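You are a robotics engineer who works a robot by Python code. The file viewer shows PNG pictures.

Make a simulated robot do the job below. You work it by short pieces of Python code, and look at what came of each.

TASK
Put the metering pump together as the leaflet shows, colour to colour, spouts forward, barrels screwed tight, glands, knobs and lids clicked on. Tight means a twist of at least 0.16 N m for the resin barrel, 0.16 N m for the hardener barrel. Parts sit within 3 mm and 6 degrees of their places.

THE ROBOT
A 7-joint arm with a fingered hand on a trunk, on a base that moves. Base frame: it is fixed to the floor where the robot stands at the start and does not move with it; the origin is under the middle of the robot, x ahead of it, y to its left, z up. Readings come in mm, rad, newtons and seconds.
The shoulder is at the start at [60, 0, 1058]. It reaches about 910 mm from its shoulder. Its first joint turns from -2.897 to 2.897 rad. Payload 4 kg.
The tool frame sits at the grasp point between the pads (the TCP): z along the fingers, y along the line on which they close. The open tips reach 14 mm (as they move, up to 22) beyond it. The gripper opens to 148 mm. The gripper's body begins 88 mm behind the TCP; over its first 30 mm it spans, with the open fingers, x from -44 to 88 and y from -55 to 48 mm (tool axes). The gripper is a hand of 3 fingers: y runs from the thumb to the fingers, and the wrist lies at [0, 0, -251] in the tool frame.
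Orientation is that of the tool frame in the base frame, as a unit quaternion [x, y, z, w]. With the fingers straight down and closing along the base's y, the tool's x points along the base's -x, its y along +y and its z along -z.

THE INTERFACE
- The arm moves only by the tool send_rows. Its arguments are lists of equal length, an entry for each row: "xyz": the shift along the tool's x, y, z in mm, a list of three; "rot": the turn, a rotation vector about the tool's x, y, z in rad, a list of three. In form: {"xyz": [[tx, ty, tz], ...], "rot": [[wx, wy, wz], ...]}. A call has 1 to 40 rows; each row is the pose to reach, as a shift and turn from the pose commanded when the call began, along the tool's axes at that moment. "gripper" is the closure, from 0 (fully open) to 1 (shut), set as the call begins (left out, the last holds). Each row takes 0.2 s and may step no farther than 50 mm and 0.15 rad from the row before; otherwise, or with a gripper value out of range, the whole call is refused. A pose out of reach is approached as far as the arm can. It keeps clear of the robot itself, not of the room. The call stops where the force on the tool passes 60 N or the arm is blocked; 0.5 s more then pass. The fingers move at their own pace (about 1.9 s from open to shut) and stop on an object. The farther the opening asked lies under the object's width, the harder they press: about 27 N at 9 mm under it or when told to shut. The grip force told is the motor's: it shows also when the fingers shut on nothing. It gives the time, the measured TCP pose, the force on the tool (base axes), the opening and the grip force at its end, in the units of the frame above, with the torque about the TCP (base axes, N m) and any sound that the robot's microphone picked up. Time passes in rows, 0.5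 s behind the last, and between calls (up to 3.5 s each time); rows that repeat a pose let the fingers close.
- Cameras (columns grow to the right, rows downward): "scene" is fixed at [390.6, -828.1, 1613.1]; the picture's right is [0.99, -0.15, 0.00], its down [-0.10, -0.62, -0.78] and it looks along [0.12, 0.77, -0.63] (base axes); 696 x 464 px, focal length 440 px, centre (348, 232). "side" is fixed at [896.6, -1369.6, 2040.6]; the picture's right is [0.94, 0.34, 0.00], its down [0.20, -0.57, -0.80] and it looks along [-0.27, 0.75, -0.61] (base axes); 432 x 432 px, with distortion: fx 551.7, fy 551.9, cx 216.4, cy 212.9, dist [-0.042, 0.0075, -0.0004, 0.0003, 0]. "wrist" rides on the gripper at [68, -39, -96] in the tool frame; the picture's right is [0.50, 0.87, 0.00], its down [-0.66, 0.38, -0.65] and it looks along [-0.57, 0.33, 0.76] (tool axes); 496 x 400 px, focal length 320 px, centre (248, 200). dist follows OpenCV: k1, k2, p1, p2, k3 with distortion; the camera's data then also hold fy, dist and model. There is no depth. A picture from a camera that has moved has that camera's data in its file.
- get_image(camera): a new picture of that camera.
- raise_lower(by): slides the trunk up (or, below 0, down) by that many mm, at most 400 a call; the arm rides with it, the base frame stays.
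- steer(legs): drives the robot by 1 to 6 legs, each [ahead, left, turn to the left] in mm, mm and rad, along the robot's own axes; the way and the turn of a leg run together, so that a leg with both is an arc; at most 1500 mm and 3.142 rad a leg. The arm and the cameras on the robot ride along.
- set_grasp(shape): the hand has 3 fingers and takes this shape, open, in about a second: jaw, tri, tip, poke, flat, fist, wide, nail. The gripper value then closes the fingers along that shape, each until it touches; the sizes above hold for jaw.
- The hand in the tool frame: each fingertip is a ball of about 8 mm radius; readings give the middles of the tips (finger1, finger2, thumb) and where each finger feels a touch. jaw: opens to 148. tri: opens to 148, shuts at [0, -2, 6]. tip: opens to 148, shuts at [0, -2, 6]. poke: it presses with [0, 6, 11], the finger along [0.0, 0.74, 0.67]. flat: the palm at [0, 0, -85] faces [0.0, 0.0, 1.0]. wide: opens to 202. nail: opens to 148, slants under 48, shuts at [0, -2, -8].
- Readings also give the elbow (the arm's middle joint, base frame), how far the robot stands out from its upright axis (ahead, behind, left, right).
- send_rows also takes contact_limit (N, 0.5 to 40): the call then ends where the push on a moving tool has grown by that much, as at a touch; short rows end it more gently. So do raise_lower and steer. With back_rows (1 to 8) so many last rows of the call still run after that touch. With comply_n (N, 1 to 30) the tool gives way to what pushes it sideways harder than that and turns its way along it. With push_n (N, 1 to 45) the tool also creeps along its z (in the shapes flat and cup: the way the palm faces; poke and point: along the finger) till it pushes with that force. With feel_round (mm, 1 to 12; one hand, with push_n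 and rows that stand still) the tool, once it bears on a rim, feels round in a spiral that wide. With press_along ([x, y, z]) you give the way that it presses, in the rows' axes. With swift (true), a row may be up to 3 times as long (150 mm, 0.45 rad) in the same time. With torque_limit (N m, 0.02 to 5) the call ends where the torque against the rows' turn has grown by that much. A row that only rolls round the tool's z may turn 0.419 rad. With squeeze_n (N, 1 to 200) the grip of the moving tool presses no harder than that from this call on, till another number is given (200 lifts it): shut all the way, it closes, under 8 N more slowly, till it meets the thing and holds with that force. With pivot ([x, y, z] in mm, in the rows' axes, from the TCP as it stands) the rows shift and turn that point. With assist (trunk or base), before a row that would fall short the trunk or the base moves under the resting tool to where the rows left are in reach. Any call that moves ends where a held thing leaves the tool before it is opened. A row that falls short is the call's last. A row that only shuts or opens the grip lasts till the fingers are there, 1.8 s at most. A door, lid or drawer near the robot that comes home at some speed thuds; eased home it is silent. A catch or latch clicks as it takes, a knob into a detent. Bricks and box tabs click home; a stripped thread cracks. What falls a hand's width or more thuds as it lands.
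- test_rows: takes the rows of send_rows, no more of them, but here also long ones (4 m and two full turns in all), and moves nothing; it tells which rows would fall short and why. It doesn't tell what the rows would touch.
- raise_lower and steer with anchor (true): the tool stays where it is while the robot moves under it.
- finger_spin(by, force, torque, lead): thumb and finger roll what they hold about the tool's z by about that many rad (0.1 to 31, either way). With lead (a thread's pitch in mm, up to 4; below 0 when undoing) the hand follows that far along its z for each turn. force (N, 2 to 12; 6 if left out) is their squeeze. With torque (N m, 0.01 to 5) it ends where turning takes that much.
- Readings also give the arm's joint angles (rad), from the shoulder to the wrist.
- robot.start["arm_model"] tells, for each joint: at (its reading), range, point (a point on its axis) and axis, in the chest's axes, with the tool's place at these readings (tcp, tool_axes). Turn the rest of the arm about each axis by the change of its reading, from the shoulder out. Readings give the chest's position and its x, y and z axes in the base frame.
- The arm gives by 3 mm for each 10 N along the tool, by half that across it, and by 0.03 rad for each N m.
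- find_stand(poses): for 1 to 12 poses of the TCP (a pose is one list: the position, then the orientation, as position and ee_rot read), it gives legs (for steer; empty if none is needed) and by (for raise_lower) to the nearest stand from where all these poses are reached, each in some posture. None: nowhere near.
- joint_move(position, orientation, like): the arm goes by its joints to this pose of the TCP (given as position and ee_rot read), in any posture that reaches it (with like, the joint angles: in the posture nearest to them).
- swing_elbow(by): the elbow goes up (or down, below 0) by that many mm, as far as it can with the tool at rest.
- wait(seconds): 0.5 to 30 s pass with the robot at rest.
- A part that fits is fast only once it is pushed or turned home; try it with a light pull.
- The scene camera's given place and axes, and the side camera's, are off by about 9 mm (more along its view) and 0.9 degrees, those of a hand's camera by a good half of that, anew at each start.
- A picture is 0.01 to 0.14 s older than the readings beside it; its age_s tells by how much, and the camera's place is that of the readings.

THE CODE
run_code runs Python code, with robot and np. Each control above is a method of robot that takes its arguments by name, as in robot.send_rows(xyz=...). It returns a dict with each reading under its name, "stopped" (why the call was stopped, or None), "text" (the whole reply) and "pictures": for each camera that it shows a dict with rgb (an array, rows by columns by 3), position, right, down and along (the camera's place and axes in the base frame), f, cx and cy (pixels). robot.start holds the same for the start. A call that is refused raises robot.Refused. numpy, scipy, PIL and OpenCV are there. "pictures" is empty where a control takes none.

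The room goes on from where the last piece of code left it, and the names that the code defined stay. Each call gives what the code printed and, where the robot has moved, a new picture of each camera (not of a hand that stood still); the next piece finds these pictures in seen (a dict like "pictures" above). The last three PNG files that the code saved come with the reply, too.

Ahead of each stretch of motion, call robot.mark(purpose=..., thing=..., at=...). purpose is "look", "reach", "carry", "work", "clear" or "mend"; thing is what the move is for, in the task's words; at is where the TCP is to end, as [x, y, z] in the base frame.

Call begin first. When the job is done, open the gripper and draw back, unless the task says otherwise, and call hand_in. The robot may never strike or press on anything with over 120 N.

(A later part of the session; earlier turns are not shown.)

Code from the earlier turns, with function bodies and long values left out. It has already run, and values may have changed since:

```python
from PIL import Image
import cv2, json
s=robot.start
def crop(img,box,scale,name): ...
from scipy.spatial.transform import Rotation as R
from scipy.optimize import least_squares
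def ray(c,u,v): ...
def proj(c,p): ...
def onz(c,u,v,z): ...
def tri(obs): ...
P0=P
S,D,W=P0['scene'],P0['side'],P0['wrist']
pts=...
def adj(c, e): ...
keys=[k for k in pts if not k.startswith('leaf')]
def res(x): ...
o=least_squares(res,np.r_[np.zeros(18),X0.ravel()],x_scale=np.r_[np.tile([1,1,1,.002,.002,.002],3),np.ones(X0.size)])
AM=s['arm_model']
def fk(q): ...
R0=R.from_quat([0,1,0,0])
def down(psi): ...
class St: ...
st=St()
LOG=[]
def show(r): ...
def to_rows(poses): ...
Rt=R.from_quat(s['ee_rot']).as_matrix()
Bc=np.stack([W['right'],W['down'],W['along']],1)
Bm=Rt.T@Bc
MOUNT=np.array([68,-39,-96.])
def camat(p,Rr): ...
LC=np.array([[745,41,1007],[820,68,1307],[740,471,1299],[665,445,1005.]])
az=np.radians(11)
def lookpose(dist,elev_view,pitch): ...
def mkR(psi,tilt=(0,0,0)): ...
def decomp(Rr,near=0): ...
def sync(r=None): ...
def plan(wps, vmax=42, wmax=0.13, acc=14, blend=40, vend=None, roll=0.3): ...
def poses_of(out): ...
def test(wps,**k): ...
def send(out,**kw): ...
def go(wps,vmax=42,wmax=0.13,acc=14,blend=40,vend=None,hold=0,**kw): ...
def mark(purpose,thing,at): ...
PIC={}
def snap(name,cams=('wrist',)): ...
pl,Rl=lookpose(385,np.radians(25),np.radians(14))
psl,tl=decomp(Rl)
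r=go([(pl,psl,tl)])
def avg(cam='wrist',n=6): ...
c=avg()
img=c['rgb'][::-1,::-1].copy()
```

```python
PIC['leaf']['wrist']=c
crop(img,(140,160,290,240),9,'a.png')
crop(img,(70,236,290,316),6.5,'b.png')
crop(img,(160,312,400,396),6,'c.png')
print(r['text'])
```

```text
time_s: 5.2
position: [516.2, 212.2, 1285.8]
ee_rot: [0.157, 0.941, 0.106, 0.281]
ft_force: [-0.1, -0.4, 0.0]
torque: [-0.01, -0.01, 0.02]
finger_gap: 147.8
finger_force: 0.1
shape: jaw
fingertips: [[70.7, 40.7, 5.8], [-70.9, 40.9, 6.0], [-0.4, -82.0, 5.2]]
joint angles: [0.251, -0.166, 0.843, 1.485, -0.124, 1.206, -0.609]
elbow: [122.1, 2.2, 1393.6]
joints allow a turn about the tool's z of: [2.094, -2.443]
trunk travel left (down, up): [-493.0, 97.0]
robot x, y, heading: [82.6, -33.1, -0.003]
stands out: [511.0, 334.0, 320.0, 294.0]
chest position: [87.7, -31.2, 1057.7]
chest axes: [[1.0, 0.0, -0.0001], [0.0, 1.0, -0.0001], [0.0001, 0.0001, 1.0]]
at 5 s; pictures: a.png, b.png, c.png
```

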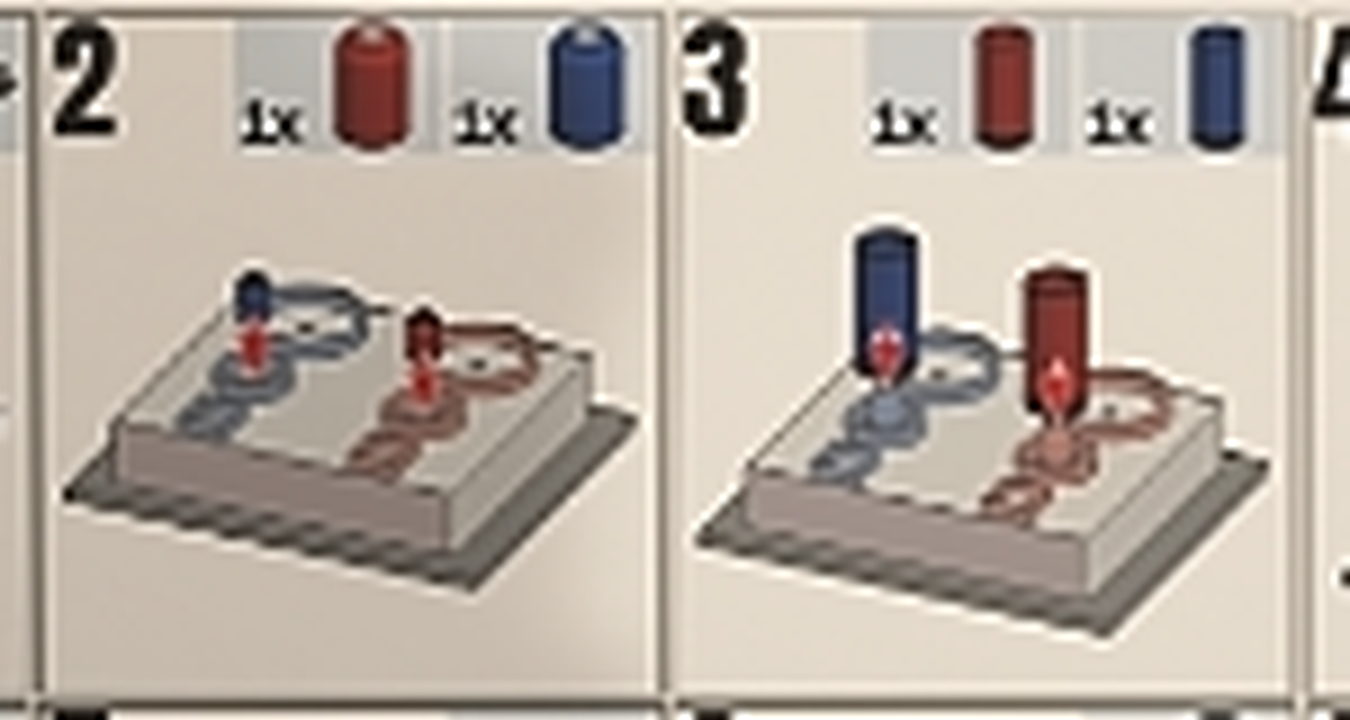

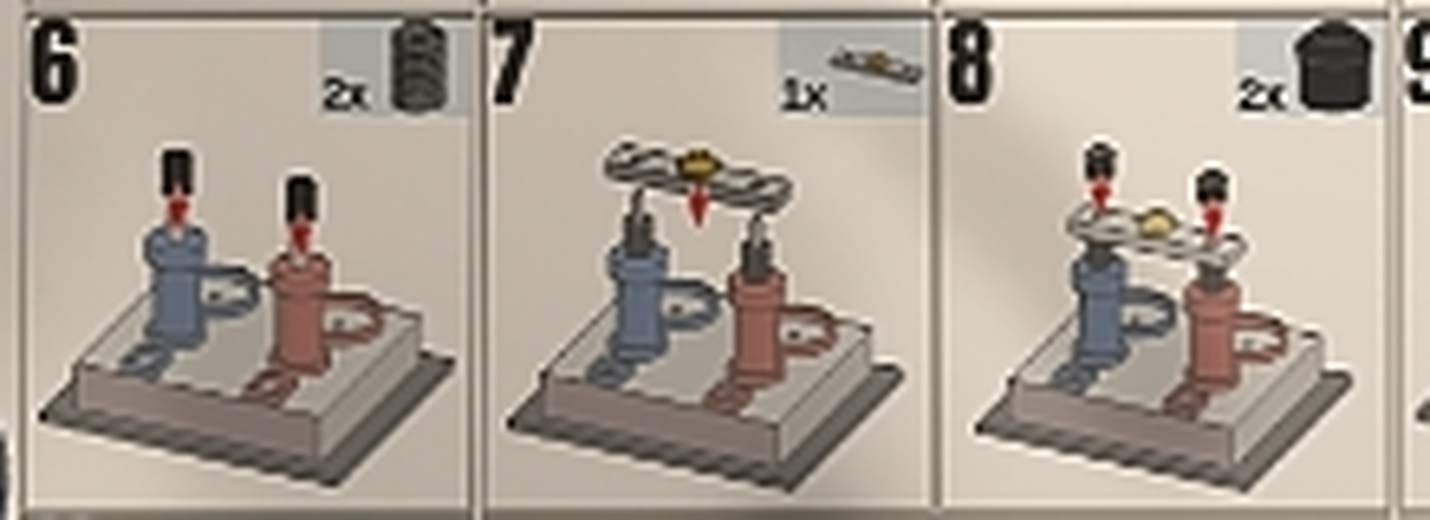

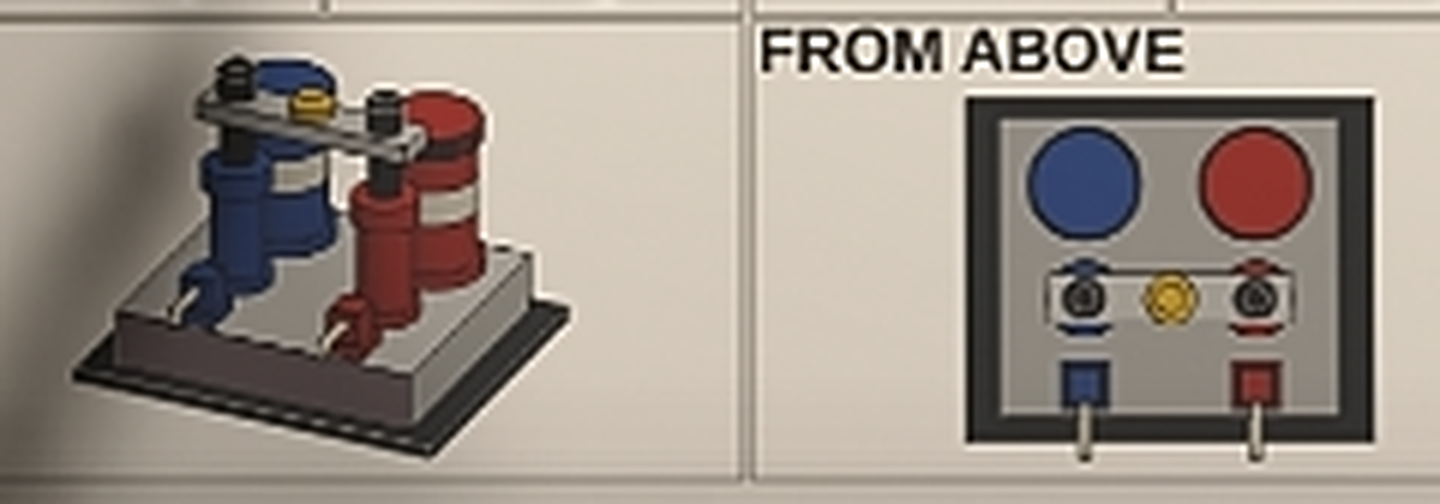

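```python
ew=o.x[12:18].copy()
print('bvalve',tri([(adj(W,ew),273.6,279.5),(adj(PIC['s1']['wrist'],ew),311.5,258.5)]), onz(adj(PIC['s1']['wrist'],ew),311.5,257,862))
def G(gap): return float(np.clip(1-gap/148.,0,1))
mark('reach','blue valve',[575,25,872])
r=go([([550,85,1100],-35,(0,0,0))],gripper=G(36))
snap('a1',('wrist','scene','side'));PIC['a1']['wrist']=avg()
crop(PIC['a1']['wrist']['rgb'],(0,0,496,260),3,'a.png')
```

```text
bvalve (array([574.96,  11.53, 882.29]), [3.6974892767605585, 3.6974892767605767]) [586.87  21.85 862.  ]
t 7.3 stop None pos [550.0, 84.0, 1100.8] F [-0.1, 0.7, -0.1] T [0.02, -0.04, 0.02] gap 39.6 ff 0.1
   q [0.295, 0.218, 0.682, 1.602, -0.141, 1.372, -0.553] tips [[23.5, 12.2, 5.3], [-22.6, 12.6, 6.0], [0.2, -28.8, 6.0]]
    {"joints allow a turn about the tool's z of": [3.665, -3.142]}
at 7 s; pictures: scene, wrist, side, a.png
```

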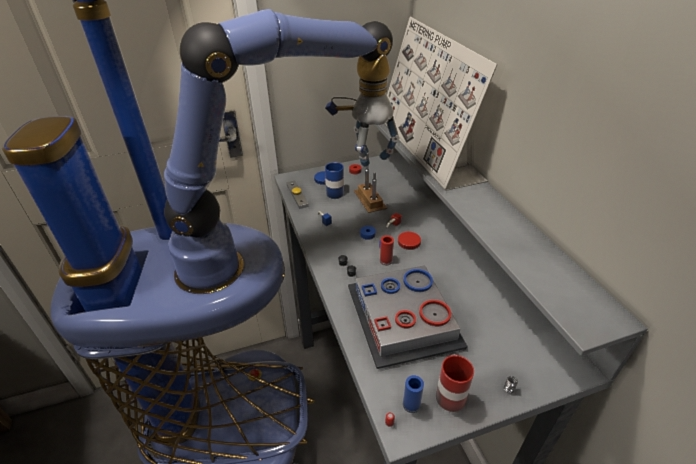

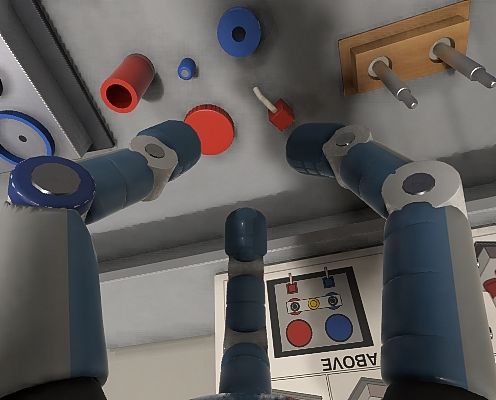

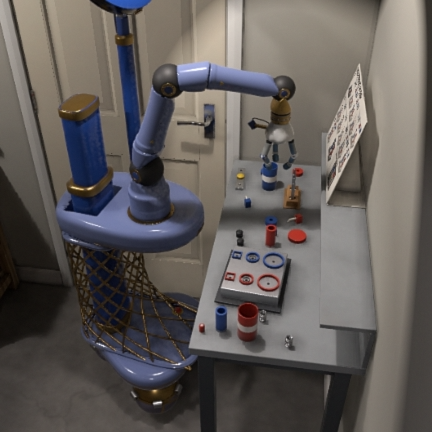

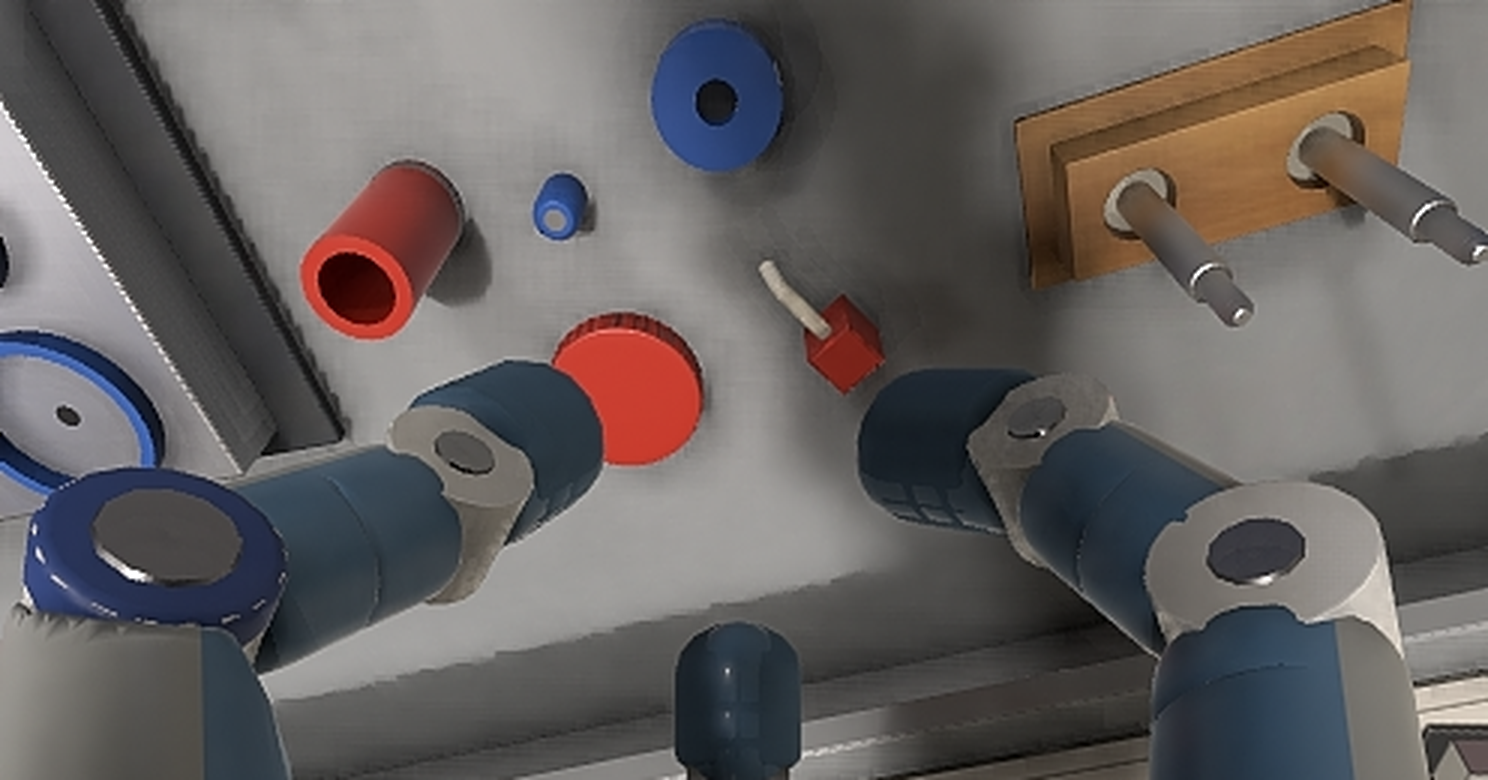

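```python
crop(PIC['s1']['wrist']['rgb'],(40,100,290,280),6,'a.png')
crop(PIC['s1']['wrist']['rgb'],(260,190,440,340),7,'b.png')
crop(PIC['a1']['scene']['rgb'],(290,10,440,200),6,'c.png')
for n in PIC:
    c=PIC[n]['wrist'];r_=PIC[n]['r'];Rr=R.from_quat(r_['ee_rot'])
    B=np.stack([c['right'],c['down'],c['along']],1);Rc=R.from_matrix(B@Bm.T)
    print(n,Rr.inv().apply(c['position']-np.array(r_['position'])),(Rr.inv()*Rc).as_rotvec()*1000)
for i in range(3):
    c=robot.get_image(camera='wrist')['pictures']['wrist'];print(c['position'],c['along']*1000)
```

```text
start [ 66.7 -38.7 -97.2] [ 0. -0. -0.]
s1 [ 66.6 -40.5 -97.1] [1.72 1.94 1.67]
leaf [ 68.12 -39.04 -96.6 ] [2.82 0.98 0.64]
a1 [ 67.68 -38.7  -96.75] [ 2.62  3.38 -0.7 ]
[ 472.2   91.4 1197.4] [ 650.7  -58.9 -757. ]
[ 472.2   91.4 1197.4] [ 650.7  -58.9 -757. ]
[ 472.2   91.4 1197.4] [ 650.7  -58.9 -757. ]
at 7 s; pictures: a.png, b.png, c.png
```

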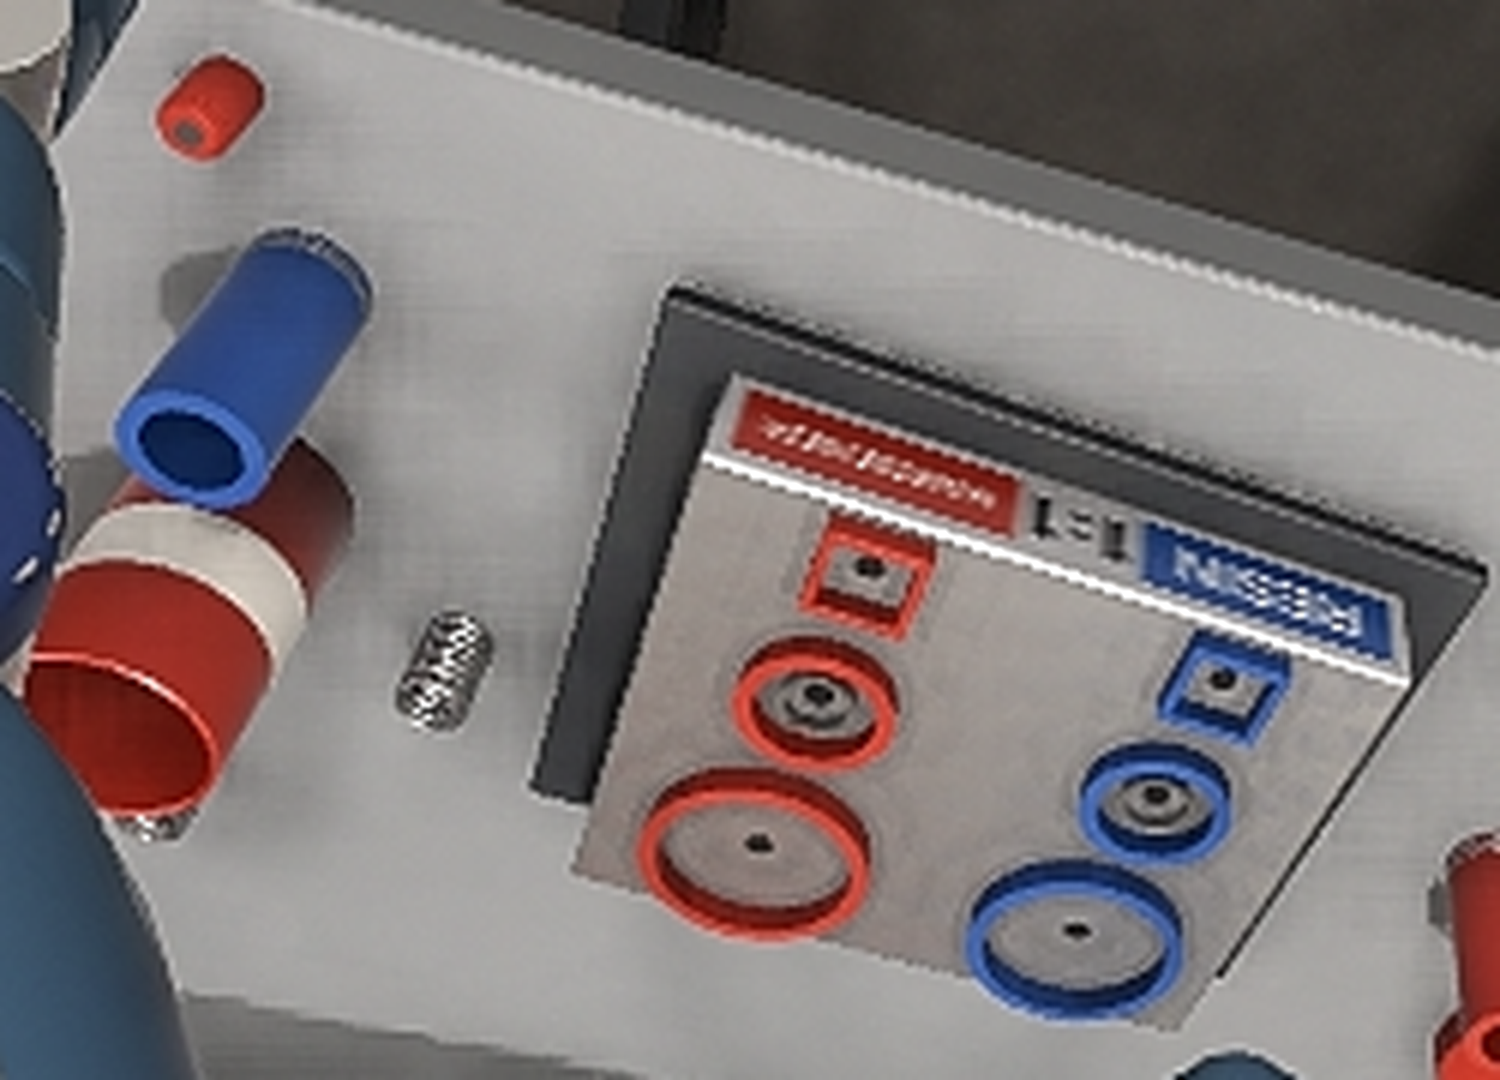

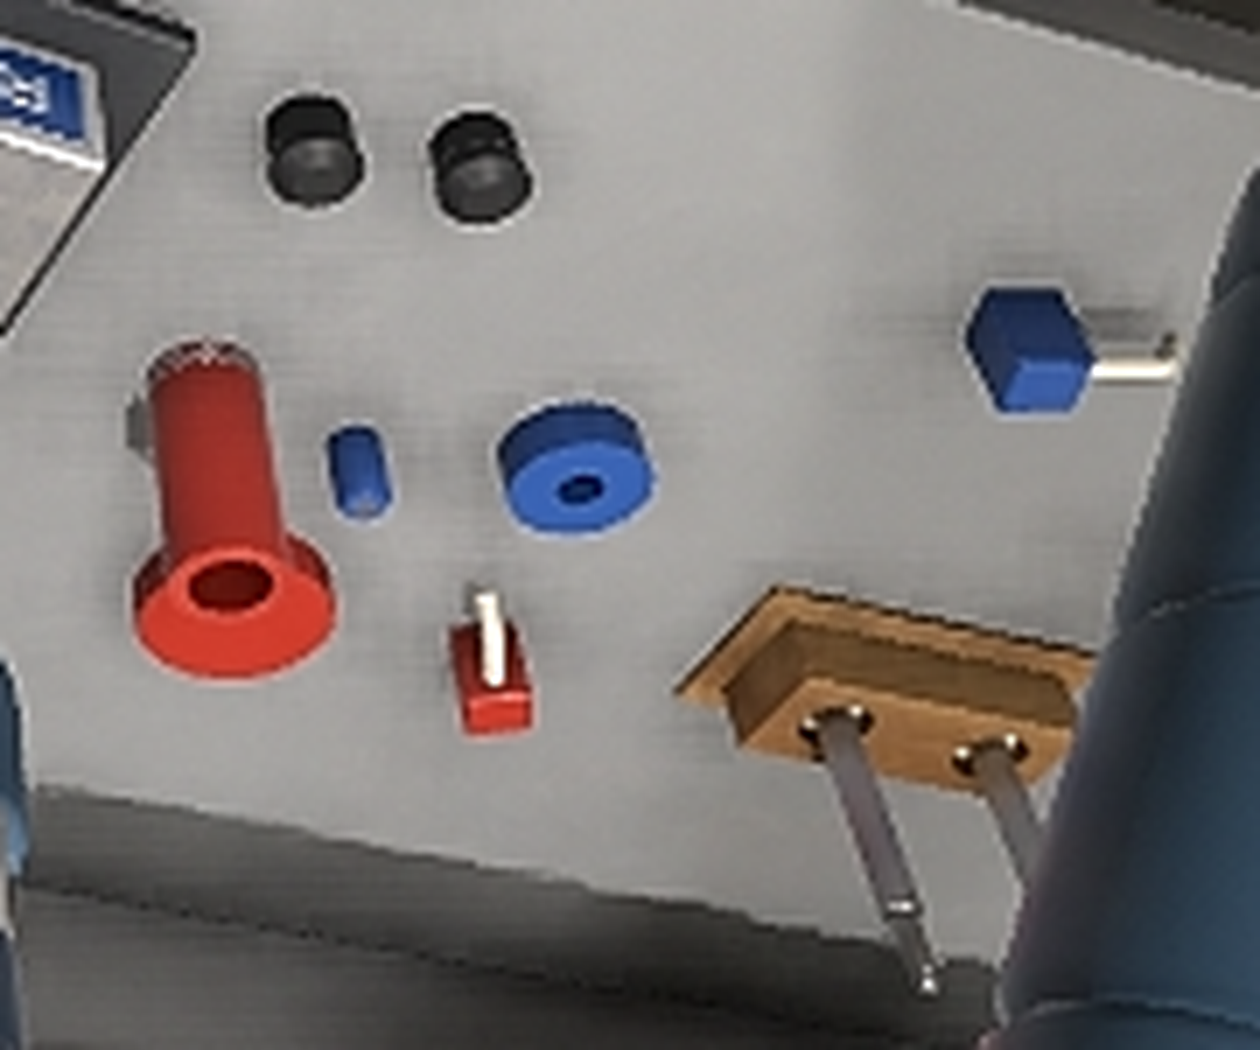

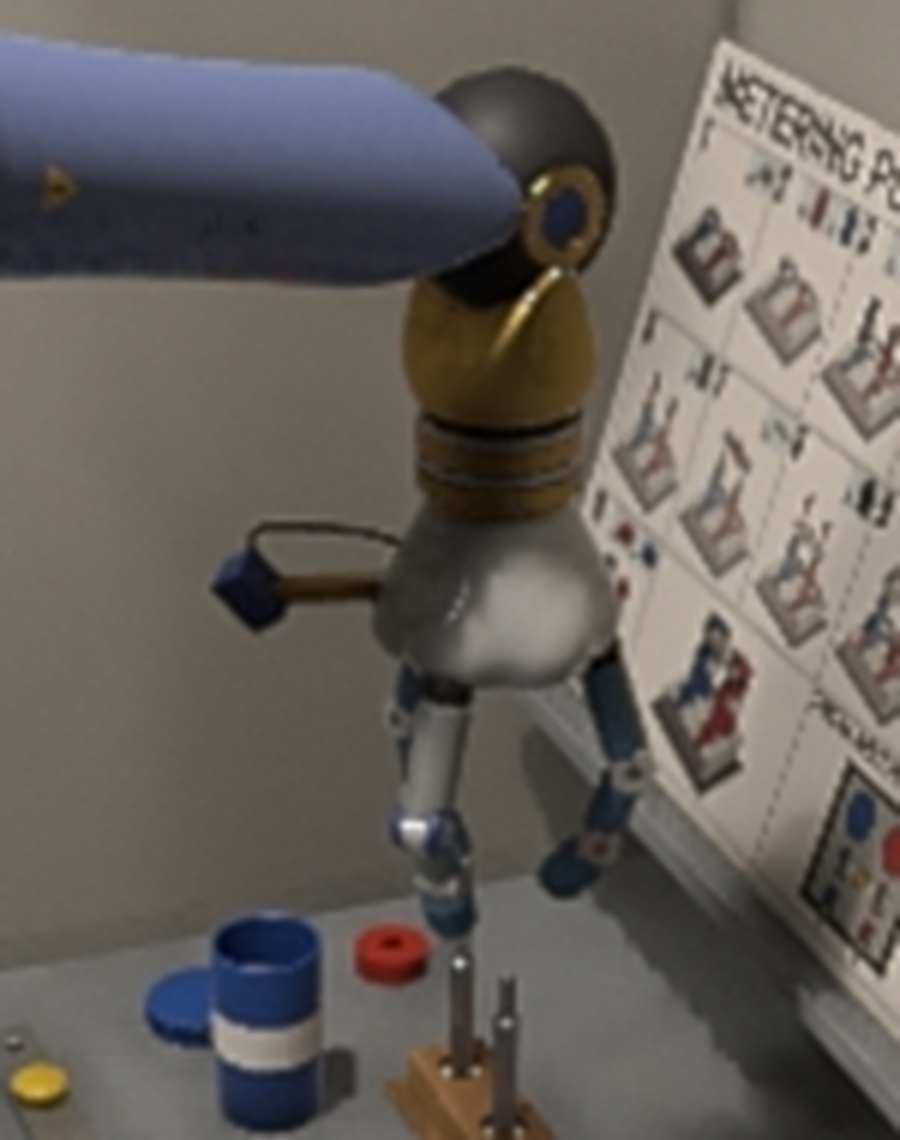

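```python
def cent(pic,cam,u,v,rad,kind='dark'):
    im=PIC[pic][cam]['rgb'].astype(float)
    for it in range(4):
        x0,x1,y0,y1=max(int(u-rad-1),0),min(int(u+rad+2),im.shape[1]),max(int(v-rad-1),0),min(int(v+rad+2),im.shape[0])
        w=im[y0:y1,x0:x1];yy,xx=np.mgrid[y0:y1,x0:x1]+0.5;m=np.hypot(xx-u,yy-v)<=rad
        f={'dark':-w.mean(2),'light':w.mean(2),'red':w[...,0]-w[...,1]/2-w[...,2]/2,'blue':w[...,2]-w[...,0],'yellow':w[...,0]/2+w[...,1]/2-w[...,2],'grey':-(w.max(2)-w.min(2))}[kind]
        lo,hi=np.percentile(f[m],15),np.percentile(f[m],92);g=np.clip((f-lo)/(hi-lo),0,1);g=np.clip((g-.25)/.5,0,1)*m
        u,v=(g*xx).sum()/g.sum(),(g*yy).sum()/g.sum()
    return u,v
OBS={}
def ob(k,pic,cam,u,v,sig=0.4): OBS.setdefault(k,{})[(pic,cam)]=(u,v,sig)
for k in keys:
    for cam,uv in zip(('scene','side','wrist'),pts[k]):
        if uv: ob(k,'start',cam,*uv,0.4 if k[1:] in('sq','mid','big') else 0.6)
A_=lambda x,y:(40+x/6,100+y/6);B_=lambda x,y:(260+x/7,190+y/7);C_=lambda x,y:(x/3,y/3)
for k,uv in dict(rsq=A_(870,567),rmid=A_(819,694),rbig=A_(759,843),bsq=A_(1223,679),bmid=A_(1156,795),bbig=A_(1076,930)).items():
    ob(k,'s1','wrist',*cent('s1','wrist',*uv,2.6),0.25)
    u,v,_=OBS[k][('start','wrist')];ob(k,'start','wrist',*cent('start','wrist',u,v,2.3),0.3)
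for k,uv in dict(rvalve=A_(189,132),bbarrel=A_(190,449),plateFR=A_(670,295),rbarrel=B_(231,584),bgland=B_(580,488),rod2=B_(929,982),bvalve=B_(364,506),rspout=B_(498,712),bspout=B_(1044,385)).items(): ob(k,'s1','wrist',*uv)
for k,uv in dict(rbarrel=C_(357,287),bgland=C_(716,102),bvalve=C_(555,219),rod2=C_(1240,317),rod1=C_(1480,254),rspout=C_(845,362),rlid=C_(628,396)).items(): ob(k,'a1','wrist',*uv)
ob('bbig','a1','wrist',*cent('a1','wrist',68/3,415/3,6),0.3)
Lf=lambda x,y:(496-(50+x/3.5),400-(110+y/3.5))
for k,kind,uvl,rl,uva,ra,uvs in (('Lb','blue',Lf(1018,815),12,(339,328),18,(370+380/6,5+846/6)),('Lr','red',Lf(1118,815),12,(299,333),17,(370+417/6,5+880/6)),('Ly','yellow',Lf(1067,881),6,(314,303),8,(370+378/6,5+910/6))):
    ob(k,'leaf','wrist',*cent('leaf','wrist',*uvl,rl,kind),0.3);ob(k,'a1','wrist',*cent('a1','wrist',*uva,ra,kind),0.4);ob(k,'start','scene',*uvs,0.6)
ob('Ly','s1','wrist',*cent('s1','wrist',318,391,4,'yellow'),0.5)
ob('LTR','leaf','wrist',*Lf(1338,90),1.0);ob('LTR','start','scene',370+760/6,5+350/6,.7)
ob('LBR','leaf','wrist',*Lf(1342,1008),.7);ob('LBR','start','scene',370+455/6,5+1103/6,.7)
CAL={'scene':o.x[:6].copy(),'side':o.x[6:12].copy(),'wrist':o.x[12:18].copy()};PE={};X={}
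def cam(pic,c='wrist',own=True):
    d=adj(PIC[pic][c],CAL[c])
    if c=='wrist' and own and pic in PE: d=adj(d,PE[pic])
    return d
SAMEZ=[['bsq','bmid','bbig','rsq','rmid','rbig'],['rtank','btank'],['rbarrel','bbarrel'],['rgland','bgland'],['rvalve','bvalve'],['rod1','rod2'],['rspout','bspout']]
def ba(sp=0.4,sr=0.0012,verbose=True):
    ks=[k for k in OBS if len(OBS[k])>1];wp=sorted({p for k in ks for p,c in OBS[k] if c=='wrist'})
    X0=np.array([tri([(cam(p,c),u,v) for (p,c),(u,v,_) in OBS[k].items()])[0] for k in ks]);n=18+6*len(wp);names=('scene','side','wrist')
    def res(x,lab=None):
        cs={c:adj(PIC['start'][c],x[6*i:6*i+6]) for i,c in enumerate(names[:2])}
        ws={p:adj(adj(PIC[p]['wrist'],x[12:18]),x[18+6*i:24+6*i]) for i,p in enumerate(wp)}
        Z=dict(zip(ks,x[n:].reshape(-1,3)));r=[]
        for k in ks:
            for (p,c),(u,v,sg) in OBS[k].items():
                e=proj(ws[p] if c=='wrist' else cs[c],Z[k])-(u,v);r+=list(e/sg)
                if lab is not None and np.linalg.norm(e)>2*sg: lab.append((k,p,c,e.round(1).tolist()))
        for i,s_ in enumerate((1,1,.55)): r+=list(x[6*i:6*i+3]/(np.array([5,5,9])*s_))+list(x[6*i+3:6*i+6]/(0.009*s_))
        r+=list((x[18:n].reshape(-1,6)/np.array([sp]*3+[sr]*3)).ravel())
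        for g in SAMEZ:
            g=[k for k in g if k in Z]
            for a in g[1:]: r.append((Z[a][2]-Z[g[0]][2])/0.2)
        return np.array(r)
    x0=np.r_[CAL['scene'],CAL['side'],CAL['wrist'],np.zeros(6*len(wp)),X0.ravel()]
    o=least_squares(res,x0,loss='soft_l1',f_scale=2,x_scale=np.r_[np.tile([1,1,1,.002,.002,.002],3+len(wp)),np.ones(X0.size)])
    for i,c in enumerate(names): CAL[c]=o.x[6*i:6*i+6].copy()
    for i,p in enumerate(wp): PE[p]=o.x[18+6*i:24+6*i].copy()
    X.update(zip(ks,o.x[n:].reshape(-1,3)))
    sd=np.sqrt(np.diag(np.linalg.inv(o.jac.T@o.jac)));lab=[];res(o.x,lab)
    print('cost',o.cost,len(o.fun)-len(o.x),lab);u_=[1,1,1,1e3,1e3,1e3]
    for i,c in enumerate(names): print(c,CAL[c]*u_,sd[6*i:6*i+6]*u_)
    for p in wp: print(p,PE[p]*u_)
    if verbose:
        for k,d in zip(ks,sd[n:].reshape(-1,3)): print(k,X[k],d)
ba()
```

```text
cost 20.605458070377335 116 []
scene [ -4.81  -2.46   8.11  -3.01 -28.37  -4.73] [3.35 3.45 2.47 3.08 3.39 3.58]
side [ -0.9    0.73   8.3   -4.17 -15.29  -3.17] [4.36 4.19 5.69 2.41 2.75 4.19]
wrist [ 3.36  0.7  -5.39  0.35  2.72 -2.43] [2.64 2.17 1.72 2.19 2.54 2.13]
a1 [ 0.19  0.15  0.08 -0.57  0.63 -0.3 ]
leaf [-0.14 -0.   -0.04  0.06 -0.48 -0.3 ]
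s1 [ 0.17  0.09 -0.06 -0.61  1.12 -0.06]
start [-0.15 -0.23 -0.01  1.25 -1.1   0.52]
bsq [ 508.98 -167.91  905.82] [1.69 2.15 2.89]
bmid [ 556.21 -162.28  905.8 ] [1.7 2.1 2.9]
bbig [ 619.96 -154.83  905.82] [1.65 2.03 2.89]
rsq [ 519.8  -263.51  905.86] [1.61 1.95 2.89]
rmid [ 567.51 -257.55  905.79] [1.61 1.89 2.9 ]
rbig [ 631.01 -250.3   905.8 ] [1.64 1.83 2.9 ]
bgland [547.35  79.61 872.01] [2.01 2.57 3.07]
knob1 [467.84 -22.19 874.33] [2.19 2.96 3.4 ]
knob2 [484.15 -60.81 873.68] [2.14 2.79 3.36]
rod1 [575.49 269.28 965.56] [2.36 3.15 3.11]
rod2 [587.27 214.15 965.57] [2.29 2.89 3.1 ]
bspout [443.78 143.58 884.18] [2.26 3.14 3.12]
rspout [633.18 117.7  884.17] [2.13 2.56 3.12]
rbarrel [575.   -28.5  927.32] [1.82 2.31 2.84]
bbarrel [ 545.99 -412.25  927.33] [1.64 1.71 2.84]
rtank [ 620.14 -410.65  952.57] [1.8  2.64 3.93]
btank [482.15 283.99 952.57] [2.79 6.19 3.93]
rlid [648.92  34.72 868.4 ] [2.07 2.39 3.34]
rgland [561.01 409.57 872.01] [3.1  4.7  3.07]
yellow [366.76 292.   879.77] [ 3.18 11.23  7.8 ]
rvalve [ 500.26 -439.66  880.44] [1.7  1.76 3.  ]
spring2 [ 734.87 -403.09  882.51] [2.01 2.84 4.61]
spring1 [ 644.02 -345.45  887.4 ] [2.2  1.88 3.38]
tabFL [300.43 419.23 859.89] [ 3.91 13.96  8.95]
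plateFR [ 496.52 -332.23  867.08] [1.81 1.91 3.15]
bvalve [575.93  23.51 880.46] [1.94 2.42 3.  ]
Lb [ 723.39  147.67 1073.09] [2.64 2.43 2.58]
Lr [ 729.71  115.61 1073.16] [2.51 2.36 2.64]
Ly [ 720.87  130.31 1052.11] [2.4  2.41 2.66]
LTR [ 804.97   55.34 1303.35] [2.7  2.36 2.57]
LBR [ 729.32   40.   1011.56] [2.4  2.43 3.08]
at 7 s; pictures: none, as the robot has not moved
```

```python
r=go([([578,24,945],-45)])
def shot(name,n=4):
    snap(name,('scene','side'));PIC[name]['wrist']=avg('wrist',n);return PIC[name]
def zoom(pic,box,scale,name='a.png',c='wrist',marks=(),circles=()):
    im=Image.fromarray(PIC[pic][c]['rgb']).crop(box);im=np.array(im.resize((int(im.width*scale),int(im.height*scale)),Image.BICUBIC))
    cm=cam(pic,c);o_=np.array(box[:2])
    for p in marks:
        u=(proj(cm,p)-o_)*scale;cv2.drawMarker(im,(int(u[0]),int(u[1])),(0,255,0),cv2.MARKER_CROSS,12,1)
    for (x,y,z,rr) in circles:
        t=np.linspace(0,2*np.pi,49)[:-1];U=(proj(cm,np.c_[x+rr*np.cos(t),y+rr*np.sin(t),np.full(48,z)])-o_)*scale
        for u in U: cv2.circle(im,(int(u[0]),int(u[1])),1,(0,255,0),-1)
    Image.fromarray(im).save(name)
def tips(pic):
    r_=PIC[pic]['r'];return np.array(r_['position'])+R.from_quat(r_['ee_rot']).apply(r_['fingertips'])
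shot('a2')
zoom('a2',(60,0,440,260),4,marks=list(tips('a2'))+[X['bvalve'],X['rbarrel'],X['bgland']])
zoom('a2',(330,140,450,280),8,'b.png','scene',marks=tips('a2'))
zoom('a2',(230,140,320,250),9,'c.png','side',marks=tips('a2'))
```

```text
t 9.3 stop None pos [576.8, 22.2, 945.6] F [-0.2, 0.1, -0.5] T [-0.02, 0.04, -0.03] gap 36.1 ff 0.1
   q [0.347, 0.412, 0.585, 1.854, -0.278, 0.956, -0.428] tips [[22.9, 12.7, 5.9], [-22.6, 12.6, 6.0], [-0.2, -25.9, 5.8]]
    {"joints allow a turn about the tool's z of": [4.538, -3.142]}
at 9 s; pictures: scene, wrist, side, a.png, b.png, c.png
```

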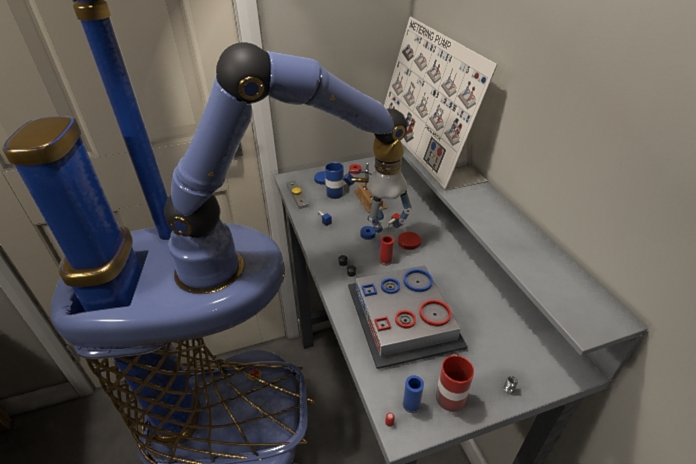

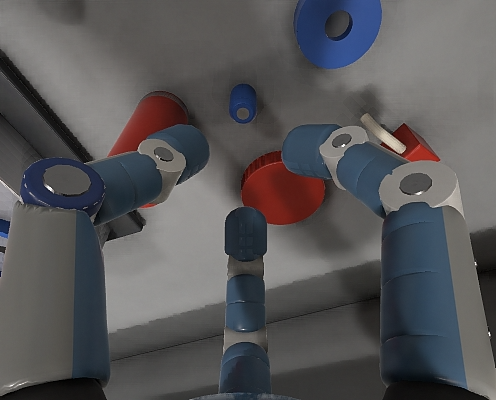

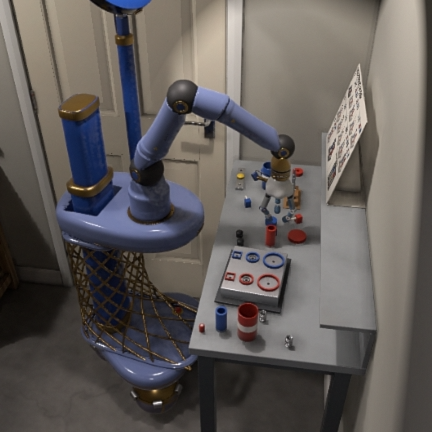

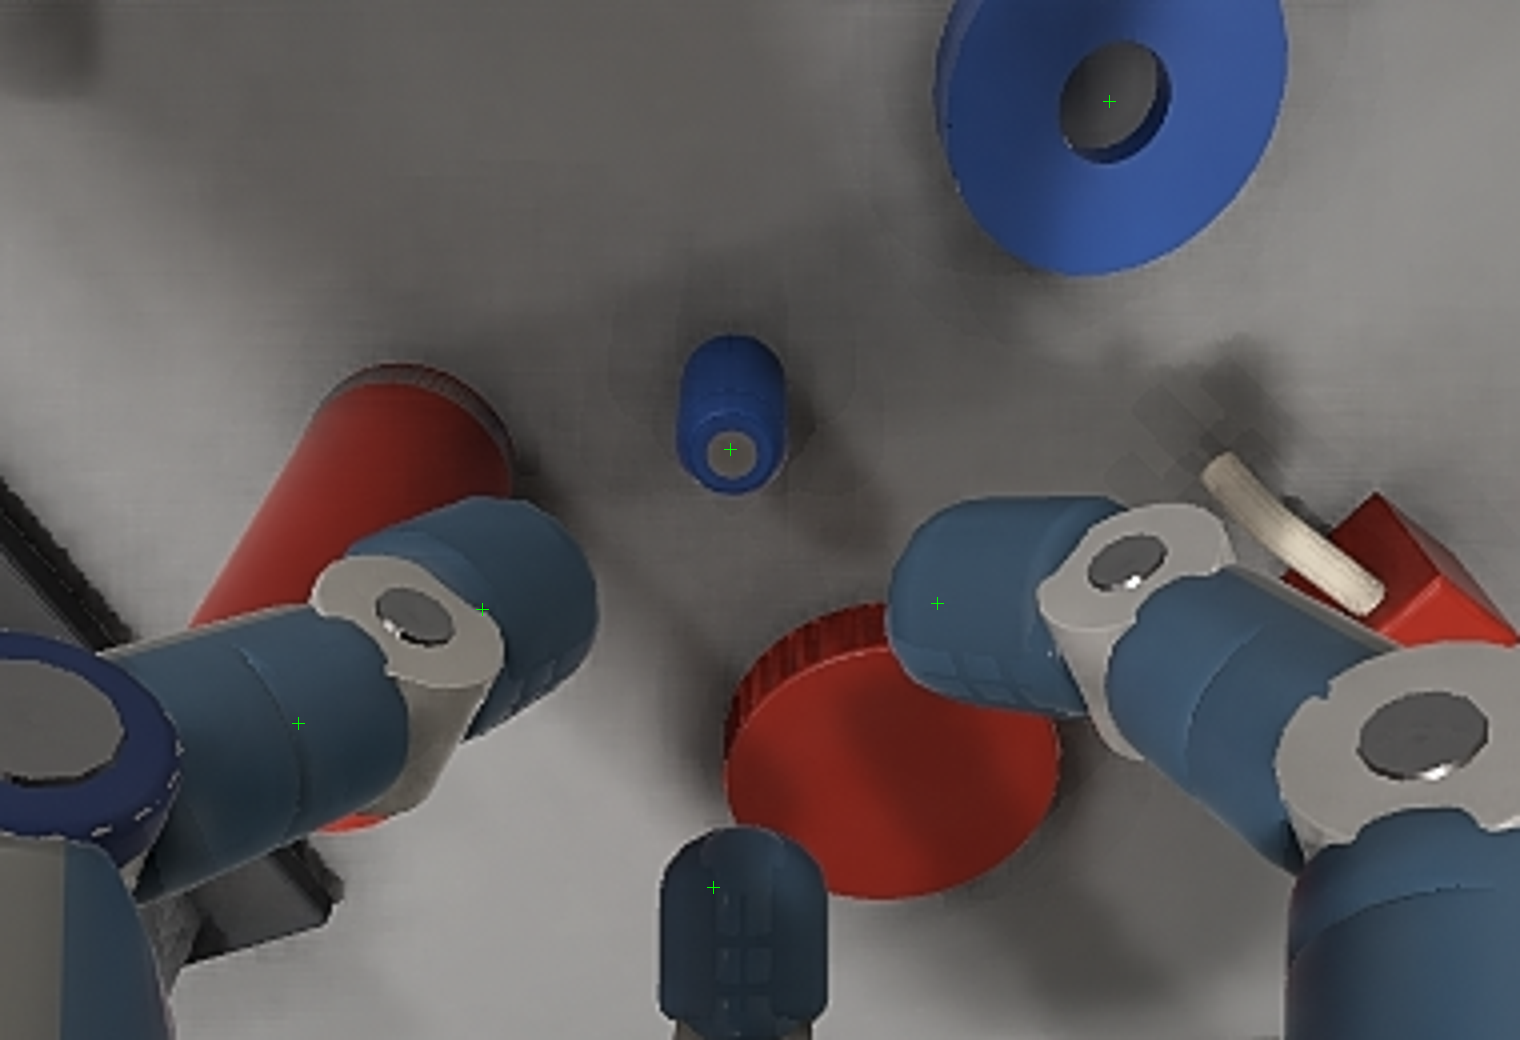

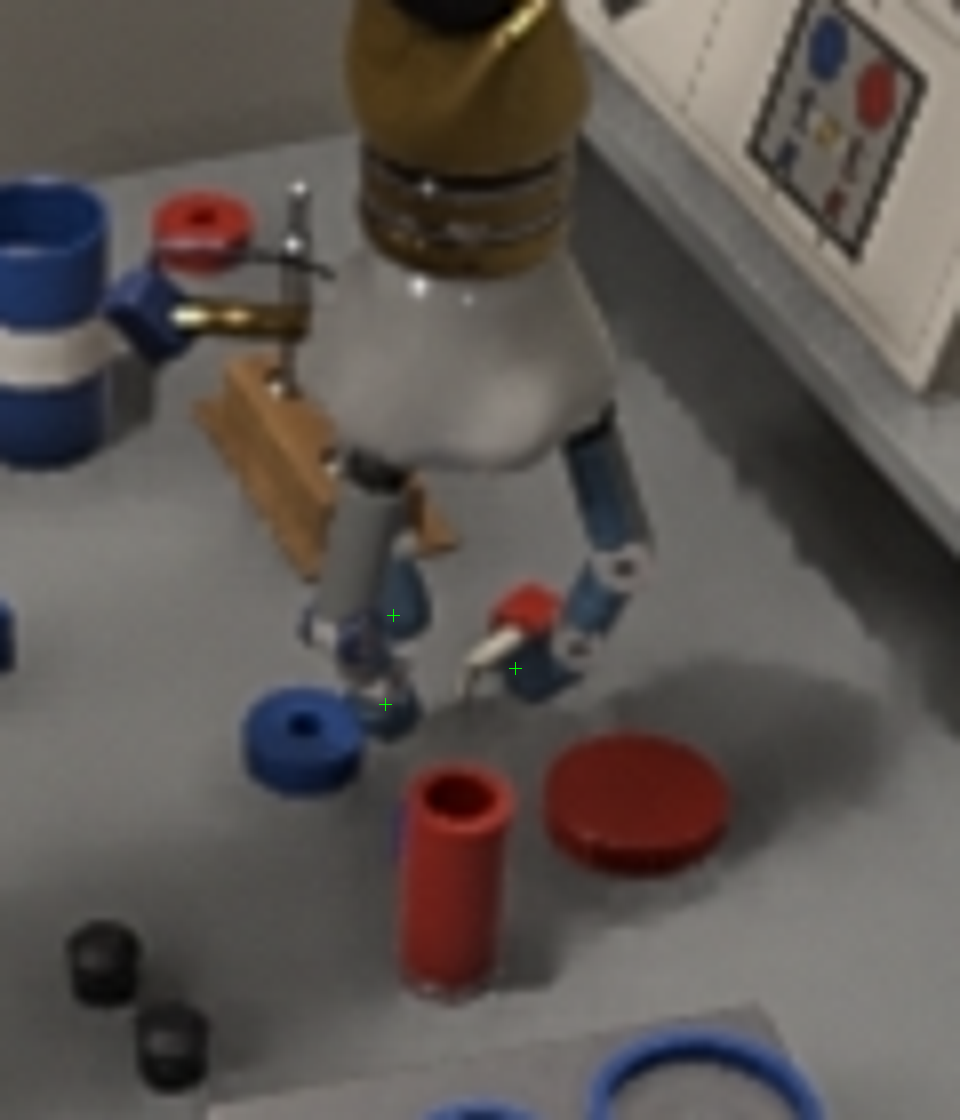

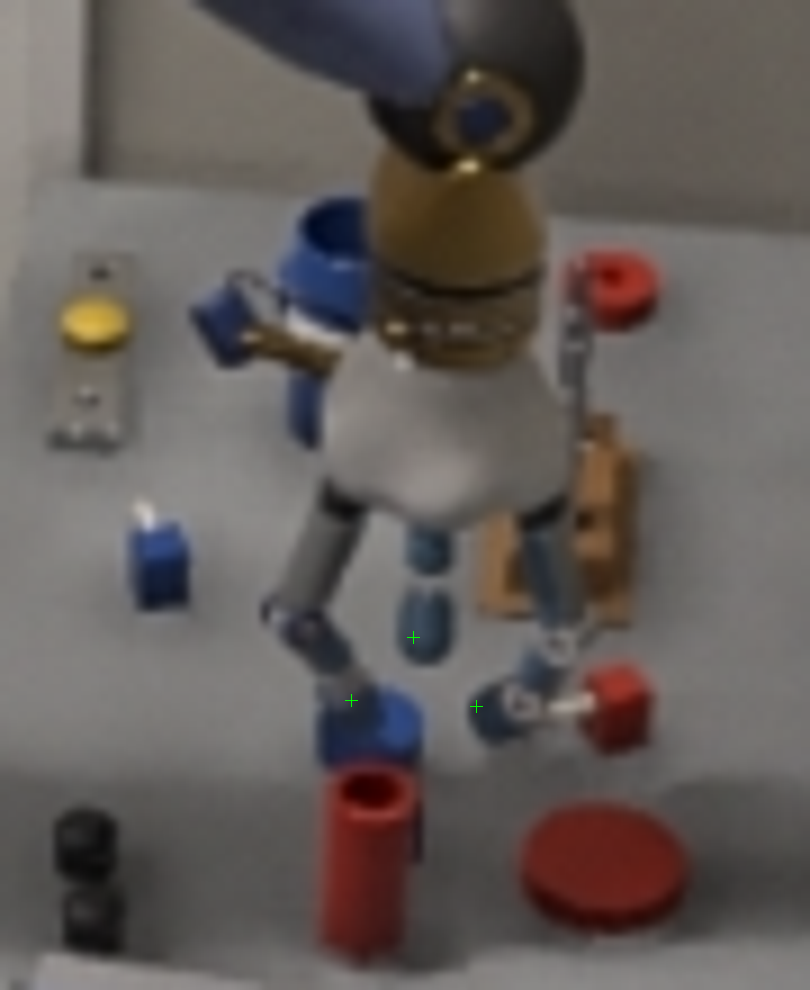

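```python
a_=np.radians(40.87);al_=np.array([-np.sin(a_)*np.cos(np.pi/6),np.sin(a_)*.5,np.cos(a_)]);rt_=np.array([.5,np.cos(np.pi/6),0])
Bm=np.stack([rt_,np.cross(al_,rt_),al_],1);MOUNT=np.array([67.7,-39.1,-96.4])
TOOLCAM=dict(position=MOUNT,right=Bm[:,0],down=Bm[:,1],along=Bm[:,2],f=W['f'],cx=248.,cy=200.)
def toolpose(pic):
    c=PIC[pic]['wrist']
    if pic in PE: c=adj(c,PE[pic])
    Rr=R.from_matrix(np.stack([c['right'],c['down'],c['along']],1)@Bm.T);return np.array(c['position'])-Rr.apply(MOUNT),Rr
def tips(pic):
    p,Rr=toolpose(pic);return p+Rr.apply(PIC[pic]['r']['fingertips'])
Z_=lambda x,y:(60+x/4,y/4)
TOBS=[((22.9,12.7,5.9),Z_(989,603),(0.8,1.5)),((-22.6,12.6,6),Z_(744,897),(0.4,1.5)),((-.2,-25.9,5.8),Z_(496,603),(0.8,1.5)),((-70.9,40.9,6),(245.7,291),(0.4,2))]
WOBS=[('a2','scene',0,(330+404/8,140+616/8)),('a2','scene',1,(330+528/8,140+676/8)),('a2','scene',2,(330+392/8,140+712/8)),('a2','side',0,(230+426/9,140+640/9)),('a2','side',1,(230+495/9,140+718/9))]
ob('bvalve','a2','wrist',*cent('a2','wrist',*Z_(731,454),8,'grey'),0.25);ob('bvalve','a1','wrist',*cent('a1','wrist',*C_(555,219),5,'grey'),0.25)
ob('bgland','a2','wrist',*Z_(1114,103),0.4);ob('rlid','a2','wrist',*Z_(891,769),0.7)
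def ba(sp=0.4,sr=0.0012,verbose=True):
    ks=[k for k in OBS if len(OBS[k])>1];wp=sorted({p for k in ks for p,c in OBS[k] if c=='wrist'})
    X0=np.array([tri([(cam(p,c),u,v) for (p,c),(u,v,_) in OBS[k].items()])[0] for k in ks]);n=18+6*len(wp);names=('scene','side','wrist')
    WT=[tips(p)[i] for p,c,i,uv in WOBS]
    def res(x,lab=None):
        cs={c:adj(PIC['start'][c],x[6*i:6*i+6]) for i,c in enumerate(names[:2])}
        ws={p:adj(adj(PIC[p]['wrist'],x[18+6*i:24+6*i]),x[12:18]) for i,p in enumerate(wp)}
        Z=dict(zip(ks,x[n:].reshape(-1,3)));r=[]
        for k in ks:
            for (p,c),(u,v,sg) in OBS[k].items():
                e=proj(ws[p] if c=='wrist' else cs[c],Z[k])-(u,v);r+=list(e/sg)
                if lab is not None and np.linalg.norm(e)>2*sg: lab.append((k,p,c,e.round(1).tolist()))
        tc=adj(TOOLCAM,x[12:18])
        for p,uv,sg in TOBS:
            e=proj(tc,p)-uv;r+=list(e/sg)
            if lab is not None: lab.append(e.round(1).tolist())
        for (p,c,i,uv),t in zip(WOBS,WT):
            e=proj(cs[c],t)-uv;r+=list(e/1.0)
            if lab is not None: lab.append((c,e.round(1).tolist()))
        for i,s_ in enumerate((1,1,.55)): r+=list(x[6*i:6*i+3]/(np.array([5,5,9])*s_))+list(x[6*i+3:6*i+6]/(0.012*s_))
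        r+=list((x[18:n].reshape(-1,6)/np.array([sp]*3+[sr]*3)).ravel())
        for g in SAMEZ:
            g=[k for k in g if k in Z]
            for a in g[1:]: r.append((Z[a][2]-Z[g[0]][2])/0.2)
        for f in EXTRA: r+=list(f(Z))
        return np.array(r)
    x0=np.r_[CAL['scene'],CAL['side'],CAL['wrist'],np.ravel([PE.get(p,np.zeros(6)) for p in wp]),X0.ravel()]
    o=least_squares(res,x0,loss='soft_l1',f_scale=2,max_nfev=12,x_scale=np.r_[np.tile([1,1,1,.002,.002,.002],3+len(wp)),np.ones(X0.size)])
    for i,c in enumerate(names): CAL[c]=o.x[6*i:6*i+6].copy()
    for i,p in enumerate(wp): PE[p]=o.x[18+6*i:24+6*i].copy()
    X.update(zip(ks,o.x[n:].reshape(-1,3)))
    sd=np.sqrt(np.diag(np.linalg.inv(o.jac.T@o.jac)));lab=[];res(o.x,lab)
    print('cost',o.cost,len(o.fun)-len(o.x),lab);u_=[1,1,1,1e3,1e3,1e3]
    for i,c in enumerate(names): print(c,CAL[c]*u_,sd[6*i:6*i+6]*u_)
    for p in wp: print(p,PE[p]*u_)
    if verbose:
        for k,d in zip(ks,sd[n:].reshape(-1,3)): print(k,X[k],d)
EXTRA=[]
def cam(pic,c='wrist'):
    d=PIC[pic][c]
    if c=='wrist' and pic in PE: d=adj(d,PE[pic])
    return adj(d,CAL[c])
ba()
p,Rr=toolpose('a2');print(p,decomp(Rr))
bv=X['bvalve']
zoom('a2',(215,70,275,135),16,circles=[(bv[0],bv[1],bv[2],3.2),(bv[0],bv[1],bv[2]-3,7),(bv[0],bv[1],bv[2]-22,7)])
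```

```text
cost 47.43965920073094 140 [[-3.3, 0.5], [-0.6, -1.6], [4.8, 1.8], [0.3, -0.2], ('scene', [-1.3, -0.8]), ('scene', [-1.6, -1.7]), ('scene', [-0.9, -1.8]), ('side', [-1.0, -0.8]), ('side', [-1.7, -1.7])]
scene [ -2.87  -1.66   8.24  -2.84 -30.12  -4.78] [3.09 3.24 2.35 3.01 2.96 3.35]
side [ -0.74   1.15   8.55  -4.25 -15.86  -4.82] [4.39 4.2  5.49 2.4  2.52 4.06]
wrist [ 0.    1.3  -5.07  1.9   5.37 -2.88] [0.36 0.44 1.04 1.63 1.76 1.65]
a1 [ 0.29  0.16 -0.18 -0.5   0.58 -0.38]
a2 [ 0.22 -0.07 -0.01  0.06  0.65 -0.  ]
leaf [-0.24 -0.18 -0.16  0.85 -0.94 -0.26]
s1 [ 0.28  0.13 -0.05 -0.93  1.48  0.18]
start [-0.15 -0.16 -0.05  0.74 -1.13  0.5 ]
bsq [ 509.15 -169.73  906.58] [0.79 0.58 1.12]
bmid [ 556.17 -164.04  906.56] [0.85 0.6  1.13]
bbig [ 619.73 -156.45  906.55] [0.75 0.57 1.11]
rsq [ 520.02 -265.06  906.62] [0.82 0.54 1.13]
rmid [ 567.52 -259.03  906.55] [0.86 0.56 1.13]
rbig [ 630.74 -251.69  906.54] [0.93 0.58 1.14]
bgland [546.9   77.26 872.97] [0.86 0.56 1.38]
knob1 [467.81 -24.26 875.24] [1.36 1.75 2.12]
knob2 [484.12 -62.79 874.59] [1.34 1.59 2.05]
rod1 [574.86 266.42 966.36] [1.21 1.22 1.61]
rod2 [586.67 211.33 966.37] [1.19 0.94 1.6 ]
bspout [443.68 141.2  885.13] [1.2  1.5  1.47]
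rspout [632.45 115.29 885.13] [1.08 0.71 1.46]
rbarrel [574.74 -30.69 928.13] [0.82 0.57 1.16]
bbarrel [ 546.22 -413.29  928.14] [1.07 0.71 1.17]
rtank [ 620.38 -411.18  952.35] [1.38 2.19 3.04]
btank [481.52 283.53 952.35] [1.85 5.33 3.04]
rlid [648.38  32.1  868.83] [1.17 0.66 1.65]
rgland [560.17 408.49 872.96] [2.07 3.51 1.4 ]
yellow [366.14 291.32 879.53] [ 2.33 10.9   7.44]
rvalve [ 500.67 -440.65  881.42] [1.08 0.77 1.3 ]
spring2 [ 734.85 -403.65  882.69] [1.69 2.47 3.67]
spring1 [ 644.03 -346.39  887.86] [1.83 1.09 1.93]
tabFL [299.65 418.53 859.65] [ 3.1  13.67  8.67]
plateFR [ 496.83 -333.58  868.02] [1.15 0.69 1.62]
bvalve [575.95  21.09 881.44] [0.85 0.48 1.29]
Lb [ 722.9   145.09 1073.38] [1.69 0.53 1.29]
Lr [ 729.33  113.12 1073.39] [1.69 0.52 1.29]
Ly [ 720.33  127.79 1052.48] [1.49 0.53 1.26]
LTR [ 804.47   53.56 1302.97] [2.18 1.31 1.35]
LBR [ 728.65   37.9  1012.29] [1.78 1.02 1.82]
[576.76  23.   946.77] (np.float64(-44.72922885695633), array([-0., -0., -0.]))
at 9 s; pictures: a.png
```

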